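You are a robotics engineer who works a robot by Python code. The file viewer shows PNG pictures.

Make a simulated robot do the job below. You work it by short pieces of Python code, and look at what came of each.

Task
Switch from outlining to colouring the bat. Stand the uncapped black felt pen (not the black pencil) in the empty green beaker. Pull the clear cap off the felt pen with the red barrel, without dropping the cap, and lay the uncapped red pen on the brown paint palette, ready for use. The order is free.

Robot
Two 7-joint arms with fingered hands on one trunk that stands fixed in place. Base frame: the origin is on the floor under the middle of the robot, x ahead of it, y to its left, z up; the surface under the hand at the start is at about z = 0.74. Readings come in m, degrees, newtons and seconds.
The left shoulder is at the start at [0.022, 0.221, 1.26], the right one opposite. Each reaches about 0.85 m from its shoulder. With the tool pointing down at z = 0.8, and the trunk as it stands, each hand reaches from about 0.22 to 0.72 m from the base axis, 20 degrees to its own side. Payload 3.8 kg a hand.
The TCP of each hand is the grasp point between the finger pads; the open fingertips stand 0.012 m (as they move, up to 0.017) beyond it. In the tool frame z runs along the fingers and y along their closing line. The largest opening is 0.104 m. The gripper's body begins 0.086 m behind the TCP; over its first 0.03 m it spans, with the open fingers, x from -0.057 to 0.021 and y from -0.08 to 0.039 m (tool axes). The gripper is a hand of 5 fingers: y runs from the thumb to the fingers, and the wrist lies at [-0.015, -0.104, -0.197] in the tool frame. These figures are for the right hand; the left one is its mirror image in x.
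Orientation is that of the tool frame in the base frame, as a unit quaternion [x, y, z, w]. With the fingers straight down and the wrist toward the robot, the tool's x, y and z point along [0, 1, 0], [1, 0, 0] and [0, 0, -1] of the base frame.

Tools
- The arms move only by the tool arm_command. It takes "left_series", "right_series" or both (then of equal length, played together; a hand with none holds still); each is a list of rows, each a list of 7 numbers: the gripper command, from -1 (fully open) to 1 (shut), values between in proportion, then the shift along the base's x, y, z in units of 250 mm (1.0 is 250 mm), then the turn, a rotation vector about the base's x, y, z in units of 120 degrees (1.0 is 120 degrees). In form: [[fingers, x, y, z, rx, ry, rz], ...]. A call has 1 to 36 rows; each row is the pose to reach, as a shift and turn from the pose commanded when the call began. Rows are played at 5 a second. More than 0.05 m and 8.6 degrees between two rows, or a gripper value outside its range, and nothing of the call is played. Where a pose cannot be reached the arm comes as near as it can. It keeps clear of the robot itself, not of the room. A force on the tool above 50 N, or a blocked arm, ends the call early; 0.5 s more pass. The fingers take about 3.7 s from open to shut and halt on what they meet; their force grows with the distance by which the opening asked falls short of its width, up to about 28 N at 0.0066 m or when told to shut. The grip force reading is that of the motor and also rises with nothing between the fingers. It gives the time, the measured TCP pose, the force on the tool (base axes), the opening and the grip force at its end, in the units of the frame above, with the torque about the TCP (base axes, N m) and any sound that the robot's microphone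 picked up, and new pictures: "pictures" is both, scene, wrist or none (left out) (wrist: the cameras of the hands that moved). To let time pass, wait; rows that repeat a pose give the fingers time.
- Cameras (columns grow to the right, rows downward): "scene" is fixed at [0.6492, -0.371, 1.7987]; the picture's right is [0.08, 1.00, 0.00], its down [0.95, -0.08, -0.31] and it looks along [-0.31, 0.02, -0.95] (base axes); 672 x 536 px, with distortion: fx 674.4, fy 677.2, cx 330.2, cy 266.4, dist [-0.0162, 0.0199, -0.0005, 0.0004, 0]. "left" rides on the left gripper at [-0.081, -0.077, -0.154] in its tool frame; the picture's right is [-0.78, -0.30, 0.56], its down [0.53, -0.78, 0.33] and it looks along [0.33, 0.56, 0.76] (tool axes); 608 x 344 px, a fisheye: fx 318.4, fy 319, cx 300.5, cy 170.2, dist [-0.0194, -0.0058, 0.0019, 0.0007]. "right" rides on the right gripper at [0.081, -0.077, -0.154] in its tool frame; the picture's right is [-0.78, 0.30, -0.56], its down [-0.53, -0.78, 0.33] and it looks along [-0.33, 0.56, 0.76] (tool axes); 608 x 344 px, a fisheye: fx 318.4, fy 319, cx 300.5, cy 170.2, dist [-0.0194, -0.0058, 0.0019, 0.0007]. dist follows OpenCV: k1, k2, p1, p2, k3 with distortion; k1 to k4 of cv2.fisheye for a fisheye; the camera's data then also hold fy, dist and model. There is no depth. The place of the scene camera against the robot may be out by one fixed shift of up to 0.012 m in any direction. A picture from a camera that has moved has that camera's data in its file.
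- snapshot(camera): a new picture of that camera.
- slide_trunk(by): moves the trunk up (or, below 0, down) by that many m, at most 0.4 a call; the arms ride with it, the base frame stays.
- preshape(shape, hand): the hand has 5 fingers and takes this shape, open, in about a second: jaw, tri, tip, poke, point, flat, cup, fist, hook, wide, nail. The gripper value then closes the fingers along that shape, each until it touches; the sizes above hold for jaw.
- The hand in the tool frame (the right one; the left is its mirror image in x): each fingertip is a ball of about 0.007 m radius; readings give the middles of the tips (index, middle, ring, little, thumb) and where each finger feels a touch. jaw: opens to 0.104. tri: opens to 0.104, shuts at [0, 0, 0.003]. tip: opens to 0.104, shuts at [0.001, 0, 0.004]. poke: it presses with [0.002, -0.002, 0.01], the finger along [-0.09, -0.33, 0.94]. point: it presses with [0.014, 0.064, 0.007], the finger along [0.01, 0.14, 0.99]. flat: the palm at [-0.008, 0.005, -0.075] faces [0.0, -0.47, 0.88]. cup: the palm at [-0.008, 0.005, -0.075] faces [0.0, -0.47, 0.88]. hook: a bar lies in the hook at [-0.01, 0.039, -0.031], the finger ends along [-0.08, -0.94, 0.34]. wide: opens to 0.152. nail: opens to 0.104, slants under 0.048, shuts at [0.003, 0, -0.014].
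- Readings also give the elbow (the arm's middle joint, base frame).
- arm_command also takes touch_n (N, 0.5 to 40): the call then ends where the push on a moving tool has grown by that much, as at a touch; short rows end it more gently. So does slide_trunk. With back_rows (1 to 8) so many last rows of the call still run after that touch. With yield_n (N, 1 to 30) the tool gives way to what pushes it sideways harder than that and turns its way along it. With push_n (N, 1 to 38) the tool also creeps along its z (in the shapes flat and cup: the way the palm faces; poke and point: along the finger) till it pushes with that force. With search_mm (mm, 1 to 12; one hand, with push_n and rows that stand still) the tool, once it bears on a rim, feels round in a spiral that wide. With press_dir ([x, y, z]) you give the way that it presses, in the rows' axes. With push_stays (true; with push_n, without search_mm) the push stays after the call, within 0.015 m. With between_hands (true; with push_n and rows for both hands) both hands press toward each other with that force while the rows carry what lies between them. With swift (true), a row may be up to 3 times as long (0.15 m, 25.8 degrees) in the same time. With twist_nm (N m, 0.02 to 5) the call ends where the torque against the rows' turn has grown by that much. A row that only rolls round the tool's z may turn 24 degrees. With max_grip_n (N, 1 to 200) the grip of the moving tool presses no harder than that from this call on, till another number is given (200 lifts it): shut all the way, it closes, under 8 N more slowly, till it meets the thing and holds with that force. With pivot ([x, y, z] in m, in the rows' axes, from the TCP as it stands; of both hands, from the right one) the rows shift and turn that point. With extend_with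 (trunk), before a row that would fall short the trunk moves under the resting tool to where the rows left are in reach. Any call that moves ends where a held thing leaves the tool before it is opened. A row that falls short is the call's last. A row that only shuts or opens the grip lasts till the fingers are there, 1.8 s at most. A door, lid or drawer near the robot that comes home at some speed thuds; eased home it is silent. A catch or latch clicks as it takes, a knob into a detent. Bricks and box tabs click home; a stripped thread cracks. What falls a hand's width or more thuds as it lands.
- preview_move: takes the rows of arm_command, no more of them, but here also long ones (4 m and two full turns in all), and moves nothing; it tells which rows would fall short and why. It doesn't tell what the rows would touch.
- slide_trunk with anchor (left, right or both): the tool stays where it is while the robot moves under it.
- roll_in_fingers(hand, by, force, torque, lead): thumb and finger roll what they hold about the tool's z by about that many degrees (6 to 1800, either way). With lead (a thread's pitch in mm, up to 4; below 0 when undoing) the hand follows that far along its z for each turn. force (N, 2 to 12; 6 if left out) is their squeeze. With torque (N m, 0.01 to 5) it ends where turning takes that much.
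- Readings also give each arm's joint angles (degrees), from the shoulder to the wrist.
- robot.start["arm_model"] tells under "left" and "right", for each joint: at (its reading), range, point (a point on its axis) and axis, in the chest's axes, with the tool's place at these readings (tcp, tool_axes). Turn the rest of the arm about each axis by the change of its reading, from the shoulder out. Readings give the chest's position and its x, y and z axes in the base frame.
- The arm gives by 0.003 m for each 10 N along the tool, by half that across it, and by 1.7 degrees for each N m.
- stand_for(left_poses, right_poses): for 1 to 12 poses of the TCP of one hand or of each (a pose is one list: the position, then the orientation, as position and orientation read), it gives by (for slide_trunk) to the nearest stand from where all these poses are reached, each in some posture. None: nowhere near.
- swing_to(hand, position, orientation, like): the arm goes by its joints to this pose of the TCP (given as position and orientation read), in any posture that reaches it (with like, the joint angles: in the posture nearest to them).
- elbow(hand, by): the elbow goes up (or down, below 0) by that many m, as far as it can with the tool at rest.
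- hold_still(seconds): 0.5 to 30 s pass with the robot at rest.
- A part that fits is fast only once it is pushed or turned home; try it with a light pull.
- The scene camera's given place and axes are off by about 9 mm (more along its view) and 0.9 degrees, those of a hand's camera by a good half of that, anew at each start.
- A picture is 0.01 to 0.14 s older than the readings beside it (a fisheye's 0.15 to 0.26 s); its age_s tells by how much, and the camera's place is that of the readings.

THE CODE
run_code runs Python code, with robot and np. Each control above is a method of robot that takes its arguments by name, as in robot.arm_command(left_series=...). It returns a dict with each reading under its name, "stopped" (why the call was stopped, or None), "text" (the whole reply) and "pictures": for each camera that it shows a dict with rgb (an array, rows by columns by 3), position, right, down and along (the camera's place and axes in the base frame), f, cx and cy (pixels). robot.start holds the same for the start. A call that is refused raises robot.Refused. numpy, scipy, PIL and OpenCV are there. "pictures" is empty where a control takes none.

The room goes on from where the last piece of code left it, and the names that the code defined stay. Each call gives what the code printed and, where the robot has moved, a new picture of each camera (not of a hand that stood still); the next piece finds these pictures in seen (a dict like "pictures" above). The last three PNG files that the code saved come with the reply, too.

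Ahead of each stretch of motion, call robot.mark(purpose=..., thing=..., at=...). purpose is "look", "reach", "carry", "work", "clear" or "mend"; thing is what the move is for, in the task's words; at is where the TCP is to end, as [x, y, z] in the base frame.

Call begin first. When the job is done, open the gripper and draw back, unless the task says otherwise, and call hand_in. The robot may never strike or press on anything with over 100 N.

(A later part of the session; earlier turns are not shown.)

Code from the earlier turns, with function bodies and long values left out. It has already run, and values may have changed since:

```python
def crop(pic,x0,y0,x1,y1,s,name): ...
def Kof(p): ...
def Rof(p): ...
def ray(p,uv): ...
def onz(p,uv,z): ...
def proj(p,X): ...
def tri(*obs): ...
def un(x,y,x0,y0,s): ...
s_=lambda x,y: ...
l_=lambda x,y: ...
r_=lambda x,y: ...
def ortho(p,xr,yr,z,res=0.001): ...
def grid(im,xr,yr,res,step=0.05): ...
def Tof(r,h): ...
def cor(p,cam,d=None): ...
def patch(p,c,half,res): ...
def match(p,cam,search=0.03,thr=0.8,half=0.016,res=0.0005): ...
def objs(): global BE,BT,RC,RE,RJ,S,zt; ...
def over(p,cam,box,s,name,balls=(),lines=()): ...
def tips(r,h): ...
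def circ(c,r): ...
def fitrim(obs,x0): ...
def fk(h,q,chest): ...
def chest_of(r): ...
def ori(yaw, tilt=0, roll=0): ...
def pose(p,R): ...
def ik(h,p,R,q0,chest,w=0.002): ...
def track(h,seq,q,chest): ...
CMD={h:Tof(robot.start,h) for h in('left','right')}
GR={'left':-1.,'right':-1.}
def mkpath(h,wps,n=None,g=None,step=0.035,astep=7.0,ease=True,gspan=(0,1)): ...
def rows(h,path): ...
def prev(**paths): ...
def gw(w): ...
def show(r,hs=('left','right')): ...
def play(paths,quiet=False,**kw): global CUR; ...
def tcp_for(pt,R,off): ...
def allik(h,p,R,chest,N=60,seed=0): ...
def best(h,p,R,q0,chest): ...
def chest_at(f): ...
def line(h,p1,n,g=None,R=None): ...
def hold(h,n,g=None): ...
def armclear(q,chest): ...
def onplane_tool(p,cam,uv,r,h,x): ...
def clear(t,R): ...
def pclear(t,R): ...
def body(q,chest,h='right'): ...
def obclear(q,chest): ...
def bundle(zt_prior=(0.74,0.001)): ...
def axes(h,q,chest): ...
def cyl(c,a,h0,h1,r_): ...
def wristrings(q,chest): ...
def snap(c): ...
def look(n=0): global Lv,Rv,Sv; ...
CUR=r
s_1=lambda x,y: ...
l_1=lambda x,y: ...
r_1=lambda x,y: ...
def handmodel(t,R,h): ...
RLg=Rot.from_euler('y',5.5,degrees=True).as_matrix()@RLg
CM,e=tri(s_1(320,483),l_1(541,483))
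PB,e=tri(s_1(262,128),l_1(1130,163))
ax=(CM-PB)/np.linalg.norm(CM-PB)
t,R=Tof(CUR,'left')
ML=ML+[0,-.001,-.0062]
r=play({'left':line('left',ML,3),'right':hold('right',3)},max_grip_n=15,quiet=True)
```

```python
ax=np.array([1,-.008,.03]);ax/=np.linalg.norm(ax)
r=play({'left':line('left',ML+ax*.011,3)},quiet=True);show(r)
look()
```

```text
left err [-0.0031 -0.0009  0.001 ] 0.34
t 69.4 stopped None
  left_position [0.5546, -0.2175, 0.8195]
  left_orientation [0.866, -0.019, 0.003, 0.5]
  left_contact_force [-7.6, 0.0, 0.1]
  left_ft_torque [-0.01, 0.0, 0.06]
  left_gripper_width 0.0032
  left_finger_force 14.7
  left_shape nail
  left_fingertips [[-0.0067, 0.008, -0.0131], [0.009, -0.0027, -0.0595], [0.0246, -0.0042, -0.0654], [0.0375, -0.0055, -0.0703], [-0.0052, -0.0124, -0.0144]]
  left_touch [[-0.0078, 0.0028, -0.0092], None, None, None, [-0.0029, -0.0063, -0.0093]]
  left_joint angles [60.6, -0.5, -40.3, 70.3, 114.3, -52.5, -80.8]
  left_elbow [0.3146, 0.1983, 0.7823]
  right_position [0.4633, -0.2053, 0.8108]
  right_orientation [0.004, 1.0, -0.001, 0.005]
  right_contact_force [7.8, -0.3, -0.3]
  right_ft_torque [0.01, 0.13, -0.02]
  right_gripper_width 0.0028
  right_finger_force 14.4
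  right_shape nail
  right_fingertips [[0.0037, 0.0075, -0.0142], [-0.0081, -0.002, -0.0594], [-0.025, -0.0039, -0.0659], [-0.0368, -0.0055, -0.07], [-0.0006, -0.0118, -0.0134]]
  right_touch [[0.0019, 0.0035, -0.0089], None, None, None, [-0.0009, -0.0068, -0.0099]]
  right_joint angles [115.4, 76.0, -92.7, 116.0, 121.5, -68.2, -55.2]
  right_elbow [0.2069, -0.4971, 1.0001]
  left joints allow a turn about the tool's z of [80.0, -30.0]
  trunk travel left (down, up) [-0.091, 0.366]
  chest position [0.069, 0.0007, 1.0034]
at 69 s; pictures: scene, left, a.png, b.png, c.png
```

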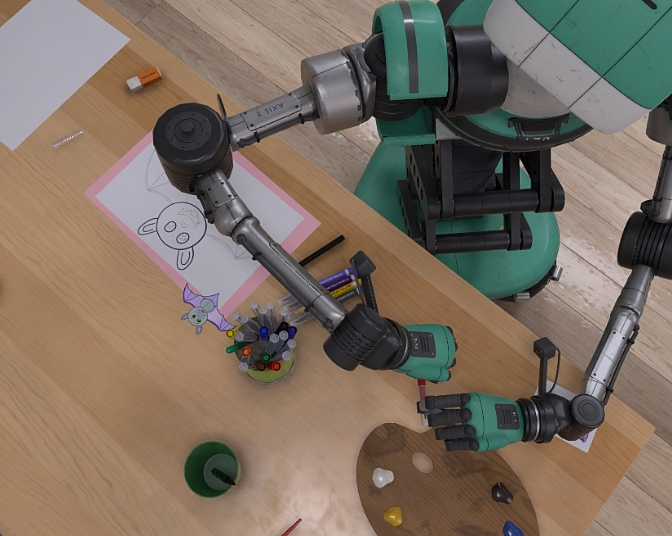

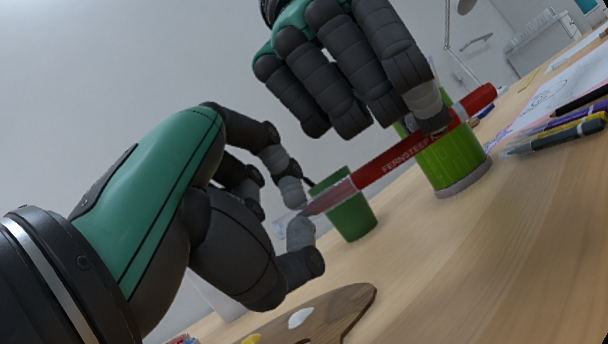

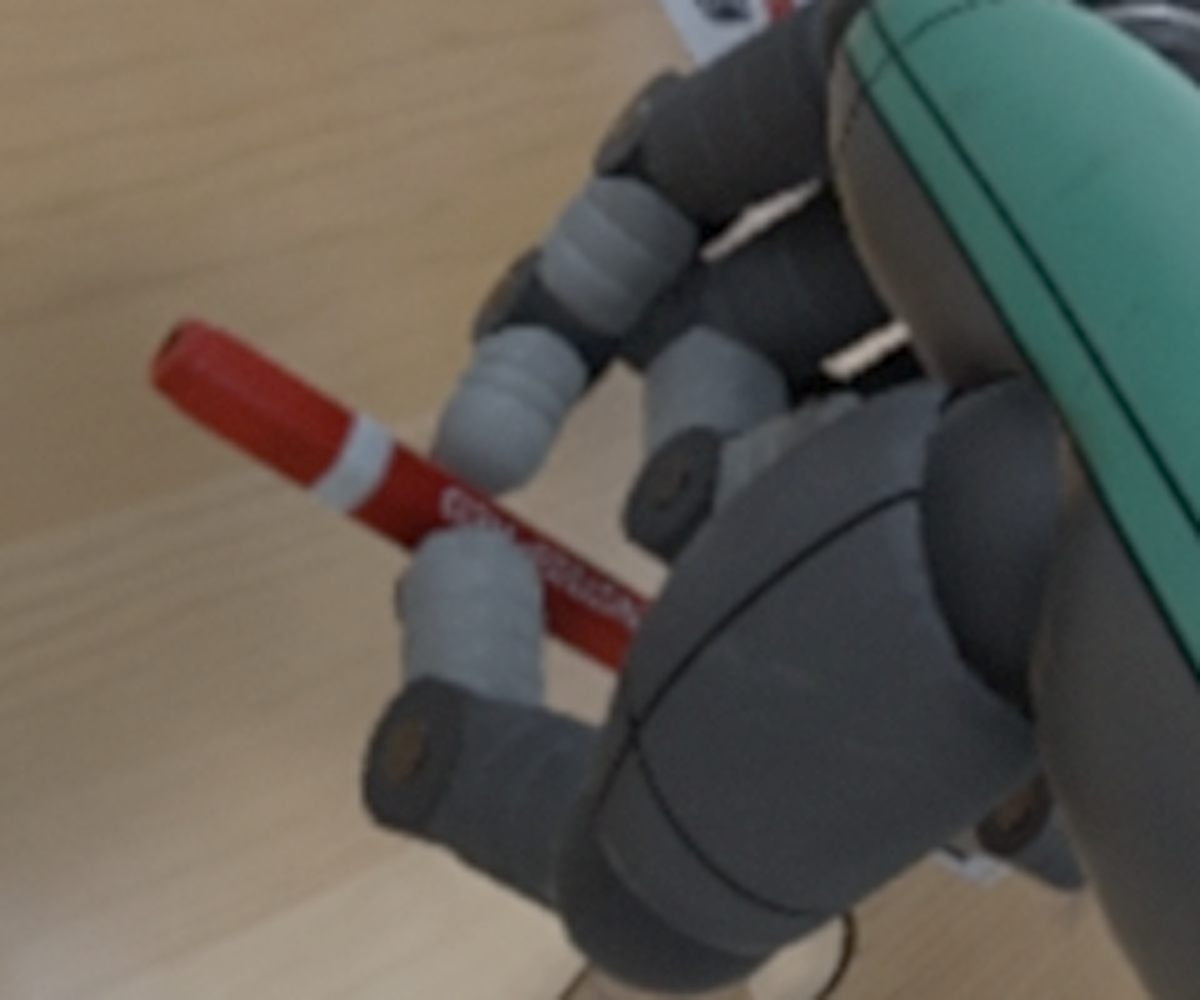

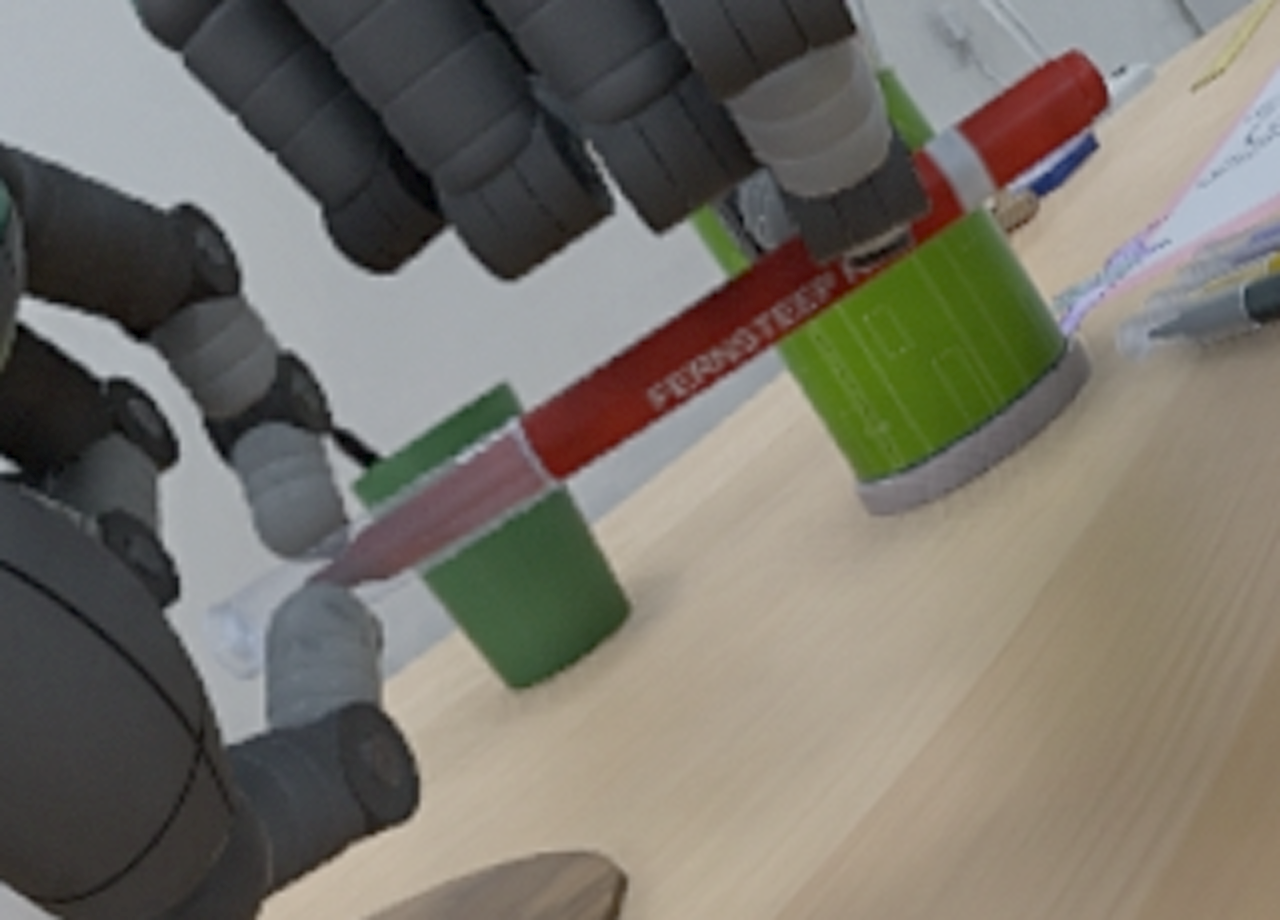

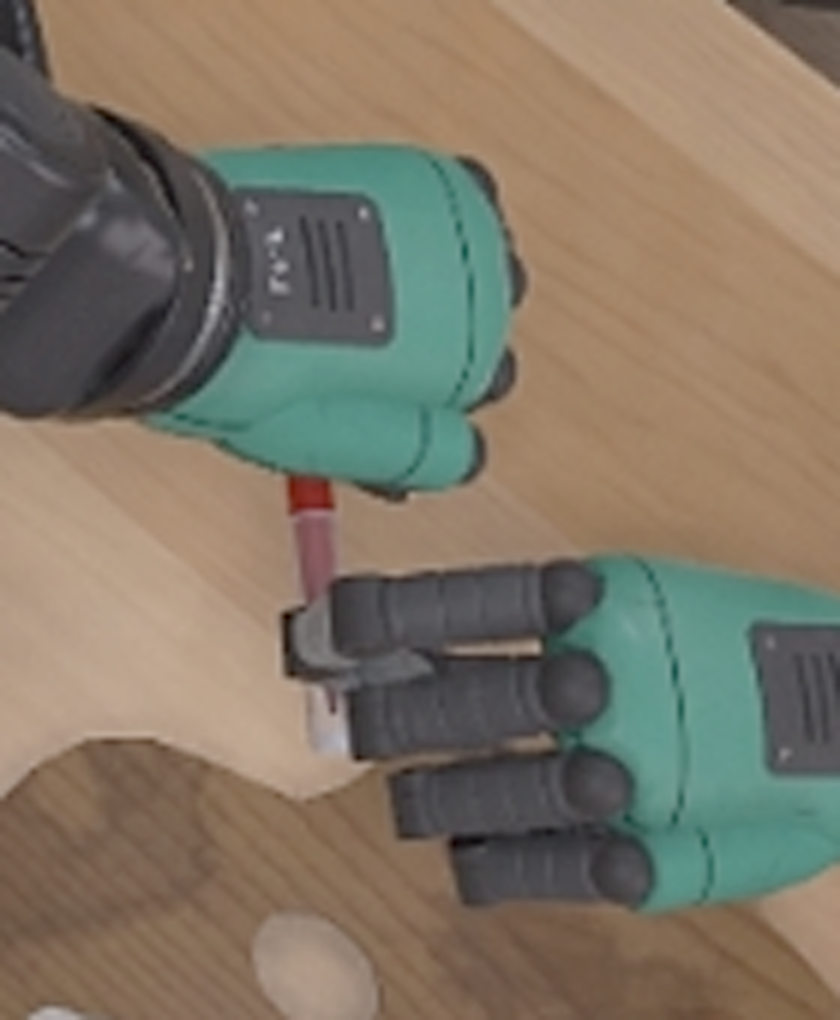

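```python
pl=hold('left',2)+line('left',CMD['left'][0]+ax*.007,2)
r=play({'left':pl,'right':hold('right',4)},max_grip_n=25,quiet=True);show(r)
look()
```

```text
left err [-0.0002 -0.0016  0.0005] 0.22
right err [-0.0003 -0.0002 -0.0006] 0.43
t 70.6 stopped None
  left_position [0.5644, -0.2183, 0.8192]
  left_orientation [0.866, -0.018, 0.005, 0.5]
  left_contact_force [-2.0, 1.2, -0.8]
  left_ft_torque [0.02, -0.06, -0.05]
  left_gripper_width 0.0026
  left_finger_force 25.0
  left_shape nail
  left_fingertips [[-0.0041, 0.0081, -0.0127], [0.009, -0.0027, -0.0595], [0.0246, -0.0042, -0.0654], [0.0375, -0.0055, -0.0703], [-0.0045, -0.0136, -0.0131]]
  left_touch [[-0.0017, 0.003, -0.0085], None, None, None, [-0.0028, -0.0081, -0.0075]]
  left_joint angles [61.8, -1.3, -39.5, 67.8, 114.8, -53.5, -81.8]
  left_elbow [0.3165, 0.1974, 0.7862]
  right_position [0.4597, -0.2052, 0.8094]
  right_orientation [0.001, 1.0, -0.002, 0.003]
  right_contact_force [1.9, -0.5, 0.4]
  right_ft_torque [0.02, 0.09, -0.02]
  right_gripper_width 0.0021
  right_finger_force 24.8
  right_shape nail
  right_fingertips [[0.0043, 0.0069, -0.0126], [-0.0081, -0.002, -0.0594], [-0.025, -0.0039, -0.0659], [-0.0368, -0.0055, -0.07], [0.001, -0.0117, -0.0141]]
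  right_touch [[0.0019, 0.0025, -0.0083], None, None, None, [-0.001, -0.0068, -0.0093]]
  right_joint angles [115.3, 76.2, -92.8, 116.4, 121.5, -68.3, -55.1]
  right_elbow [0.2034, -0.4963, 1.0011]
  left joints allow a turn about the tool's z of [60.0, -30.0]
  right joints allow a turn about the tool's z of [80.0, -140.0]
  trunk travel left (down, up) [-0.091, 0.366]
  chest position [0.069, 0.0007, 1.0033]
  heard pop
at 71 s; pictures: scene, left, a.png, b.png, c.png
```

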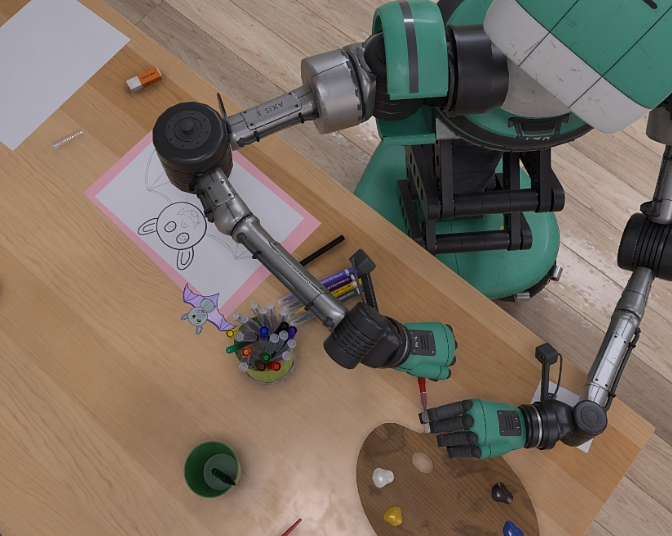

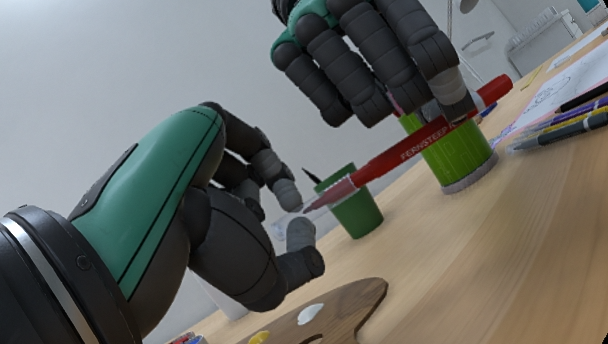

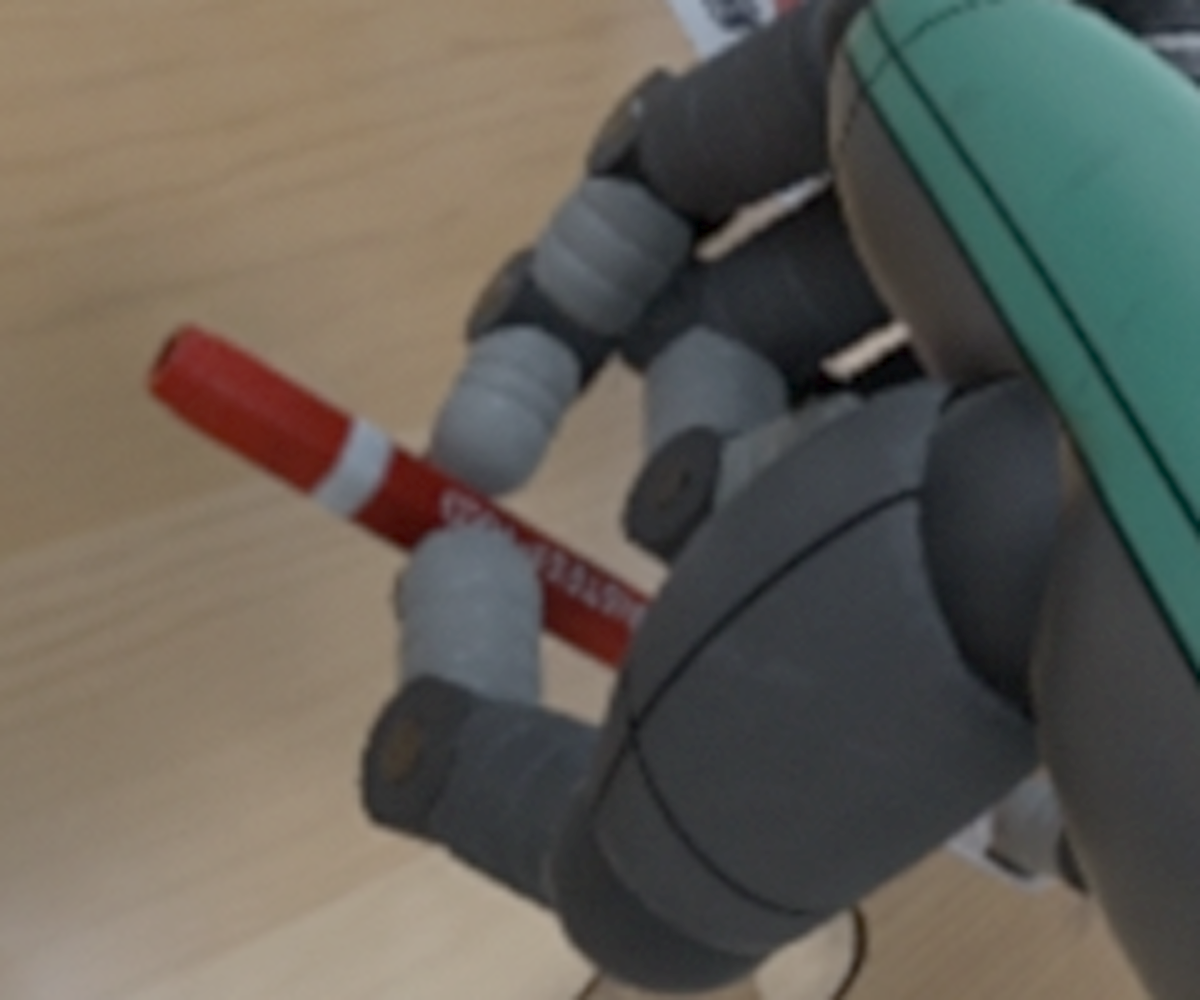

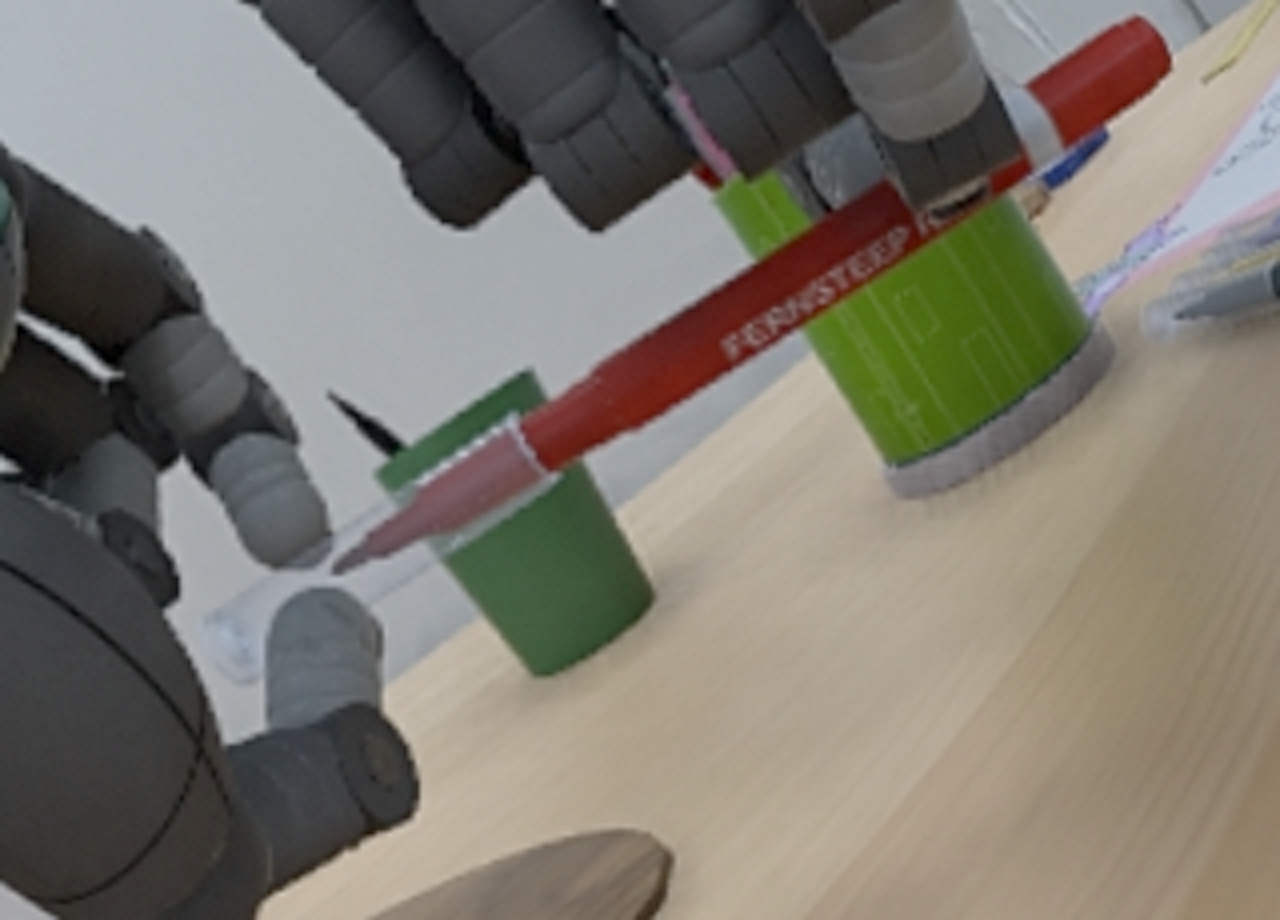

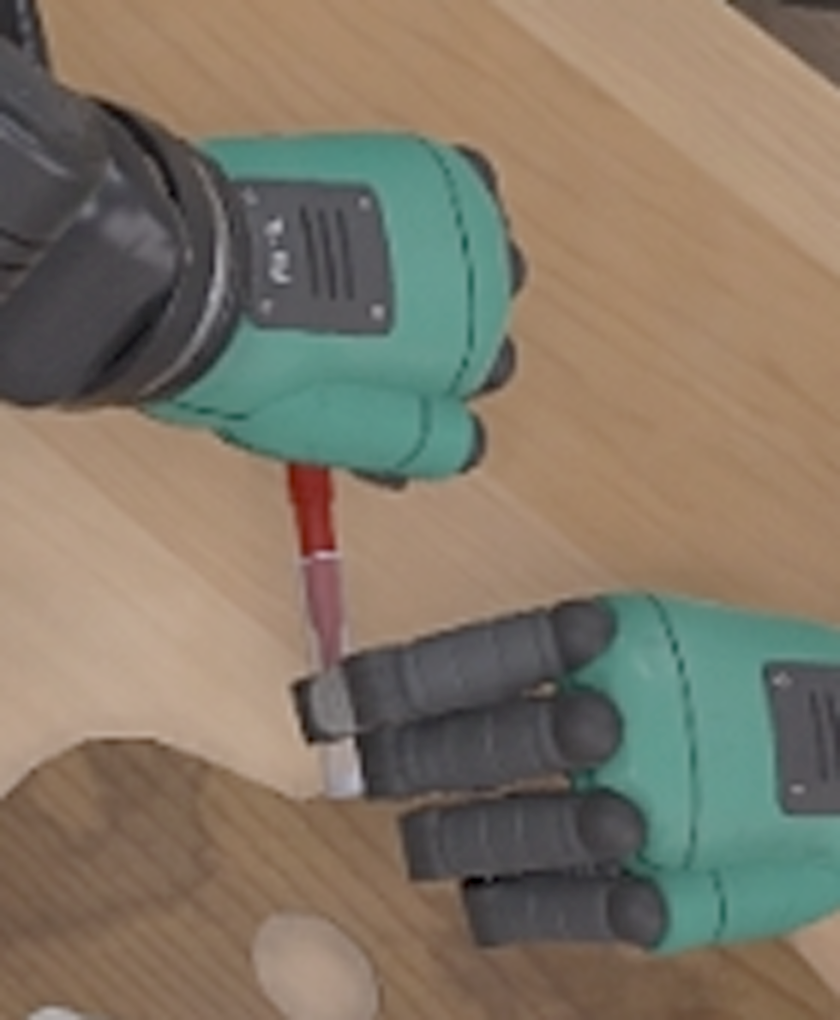

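```python
pl=hold('left',1)+line('left',CMD['left'][0]+ax*.014+[0,.001,0],3)
r=play({'left':pl,'right':hold('right',4)},max_grip_n=10,quiet=True);show(r)
look()
```

```text
left err [-0.0001  0.0004  0.0014] 0.21
right err [-0.0007 -0.0001 -0.0003] 0.53
t 71.7 stopped None
  left_position [0.5785, -0.2154, 0.8205]
  left_orientation [0.866, -0.017, 0.005, 0.499]
  left_contact_force [-0.9, 0.9, 1.6]
  left_ft_torque [-0.01, 0.0, -0.04]
  left_gripper_width 0.0033
  left_finger_force 10.8
  left_shape nail
  left_fingertips [[-0.0041, 0.0081, -0.0127], [0.009, -0.0027, -0.0595], [0.0246, -0.0042, -0.0654], [0.0375, -0.0055, -0.0703], [-0.003, -0.0129, -0.0148]]
  left_touch [[-0.0017, 0.0036, -0.0087], None, None, None, [-0.001, -0.0074, -0.0091]]
  left_joint angles [65.4, -1.3, -41.5, 62.8, 119.6, -53.7, -84.8]
  left_elbow [0.33, 0.197, 0.8029]
  right_position [0.4593, -0.2051, 0.8097]
  right_orientation [0.001, 1.0, -0.002, 0.004]
  right_contact_force [0.7, 0.8, -0.5]
  right_ft_torque [-0.01, 0.01, -0.01]
  right_gripper_width 0.0015
  right_finger_force 10.5
  right_shape nail
  right_fingertips [[0.0045, 0.0065, -0.0127], [-0.0081, -0.002, -0.0594], [-0.025, -0.0039, -0.0659], [-0.0368, -0.0055, -0.07], [0.0027, -0.0119, -0.0139]]
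  right_touch [[0.003, 0.0022, -0.0087], None, None, None, [0.0022, -0.007, -0.009]]
  right_joint angles [115.3, 76.2, -92.8, 116.4, 121.5, -68.3, -55.1]
  right_elbow [0.2056, -0.4965, 0.9969]
  left joints allow a turn about the tool's z of [40.0, -30.0]
  right joints allow a turn about the tool's z of [80.0, -140.0]
  trunk travel left (down, up) [-0.091, 0.366]
  chest position [0.0687, 0.0006, 1.0035]
at 72 s; pictures: scene, left, a.png, b.png, c.png
```

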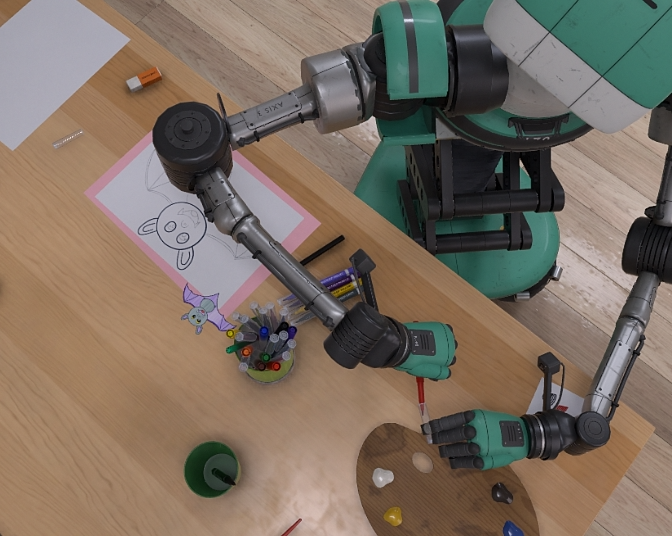

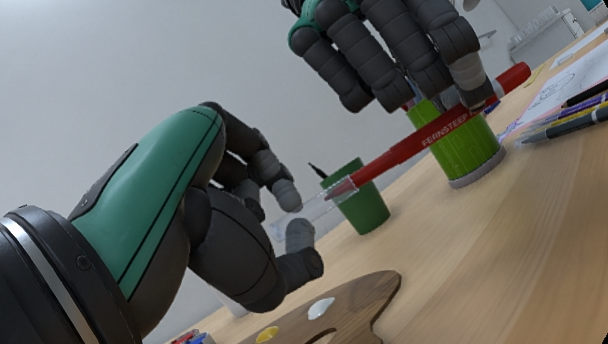

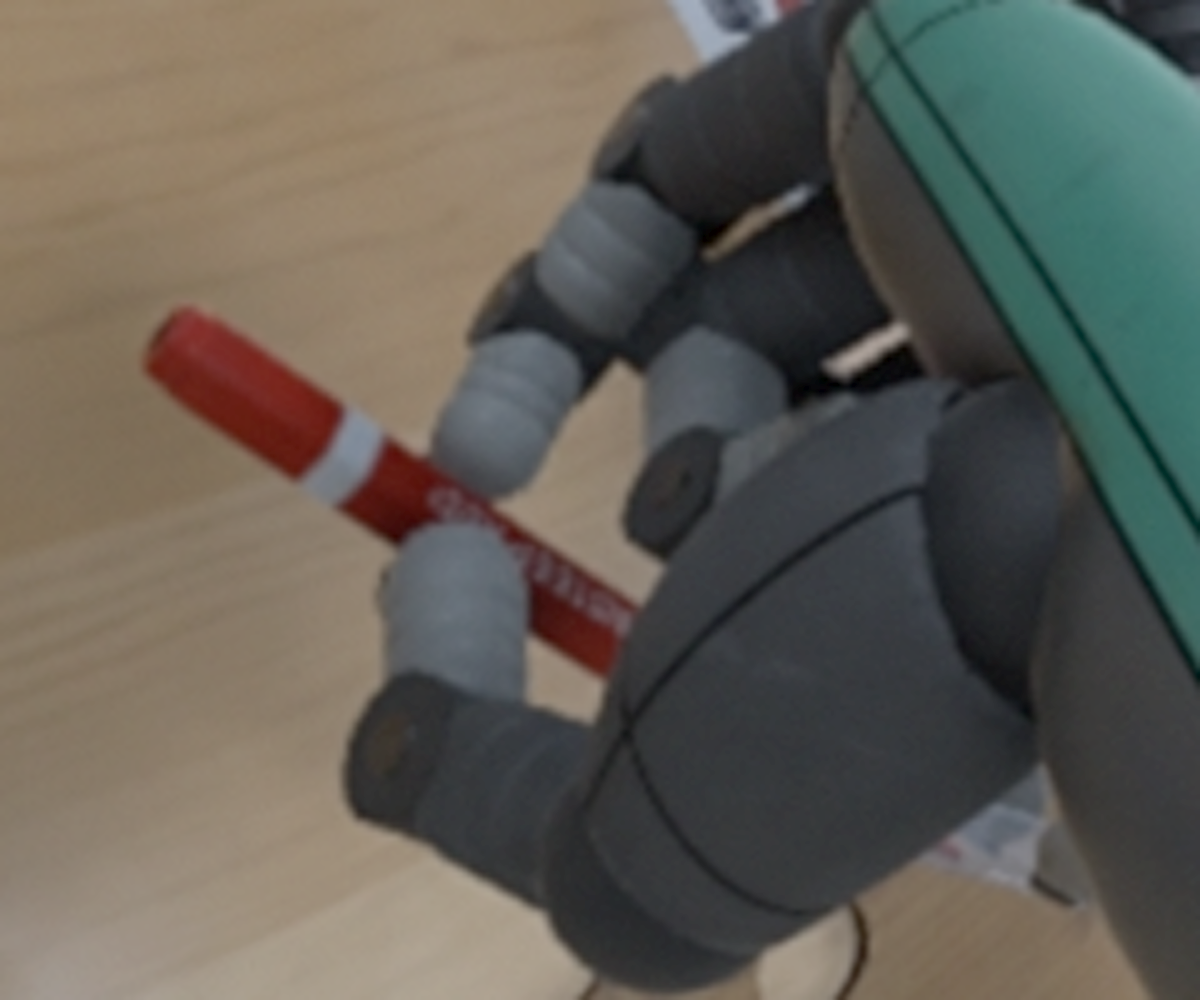

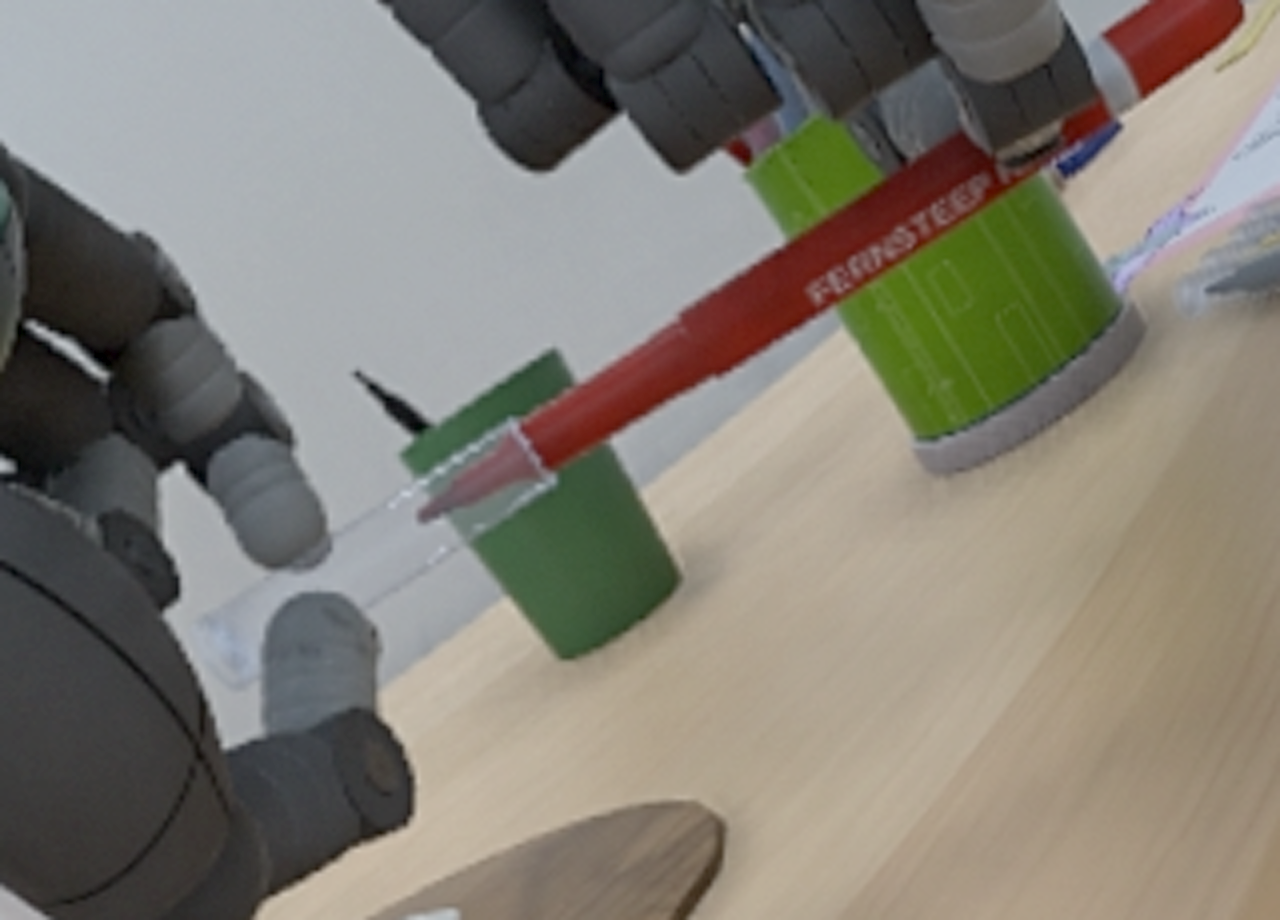

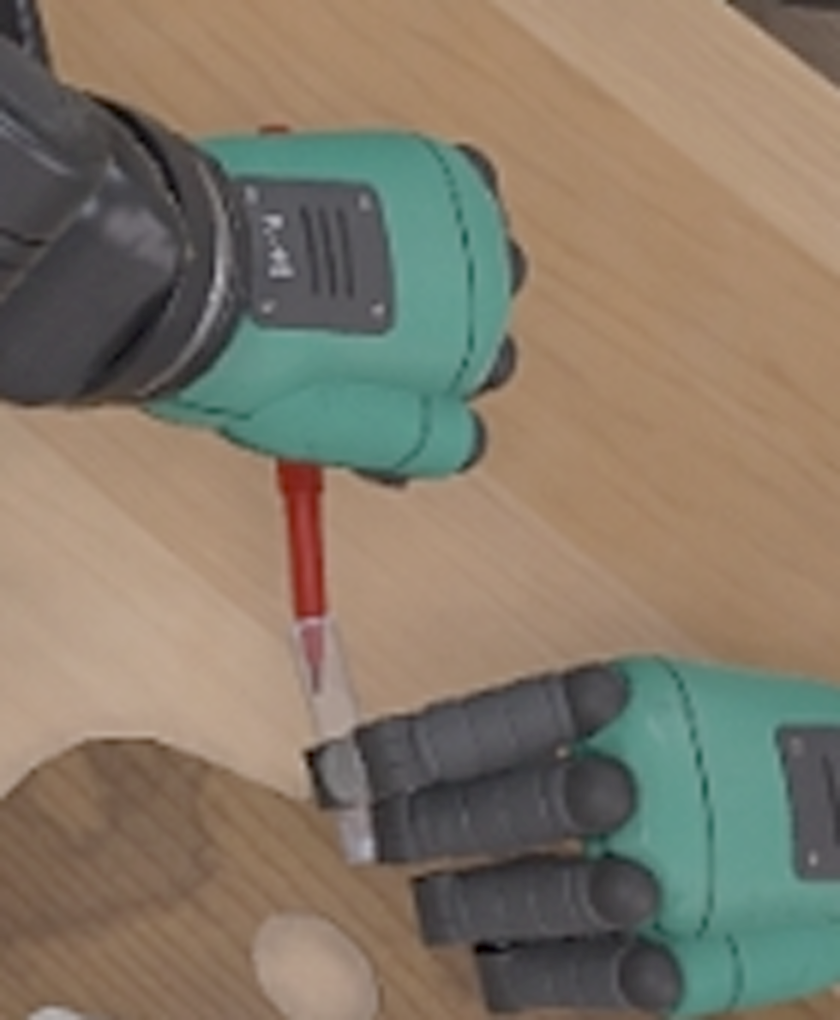

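```python
pl=line('left',CMD['left'][0]+ax*.028+[0,-.002,-.0005],4)
r=play({'left':pl,'right':hold('right',4)},max_grip_n=8,quiet=True);show(r)
look();over(Sv,'scene',(370,310,510,480),6,'c.png');over(Lv,'left',(240,30,580,300),4,'b.png')
```

```text
left err [-0.0001 -0.001  -0.0001] 0.21
right err [-0.0004 -0.0001 -0.0004] 0.53
t 73.0 stopped None
  left_position [0.6065, -0.219, 0.8193]
  left_orientation [0.866, -0.017, 0.005, 0.499]
  left_contact_force [-0.8, 0.4, 0.6]
  left_ft_torque [0.01, -0.03, -0.03]
  left_gripper_width 0.0034
  left_finger_force 7.3
  left_shape nail
  left_fingertips [[-0.0041, 0.0081, -0.0127], [0.009, -0.0027, -0.0595], [0.0246, -0.0042, -0.0654], [0.0375, -0.0055, -0.0703], [-0.0031, -0.0132, -0.0153]]
  left_touch [[-0.0016, 0.0029, -0.0096], None, None, None, [-0.0003, -0.0078, -0.0086]]
  left_joint angles [72.9, -2.8, -46.2, 50.9, 129.6, -55.1, -91.6]
  left_elbow [0.3491, 0.186, 0.8317]
  right_position [0.4596, -0.2051, 0.8096]
  right_orientation [0.001, 1.0, -0.002, 0.004]
  right_contact_force [-0.9, 0.2, 0.2]
  right_ft_torque [0.0, 0.0, -0.01]
  right_gripper_width 0.0019
  right_finger_force 8.3
  right_shape nail
  right_fingertips [[0.0045, 0.0065, -0.0127], [-0.0081, -0.002, -0.0594], [-0.025, -0.0039, -0.0659], [-0.0368, -0.0055, -0.07], [0.0027, -0.0119, -0.0139]]
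  right_touch [[0.0022, 0.0018, -0.0093], None, None, None, [0.002, -0.0072, -0.0098]]
  right_joint angles [115.4, 76.3, -92.7, 116.5, 121.5, -68.3, -55.1]
  right_elbow [0.2047, -0.4986, 0.9978]
  left joints allow a turn about the tool's z of [20.0, -80.0]
  right joints allow a turn about the tool's z of [80.0, -140.0]
  trunk travel left (down, up) [-0.091, 0.366]
  chest position [0.0692, 0.0006, 1.0033]
at 73 s; pictures: scene, left, a.png, c.png, b.png
```

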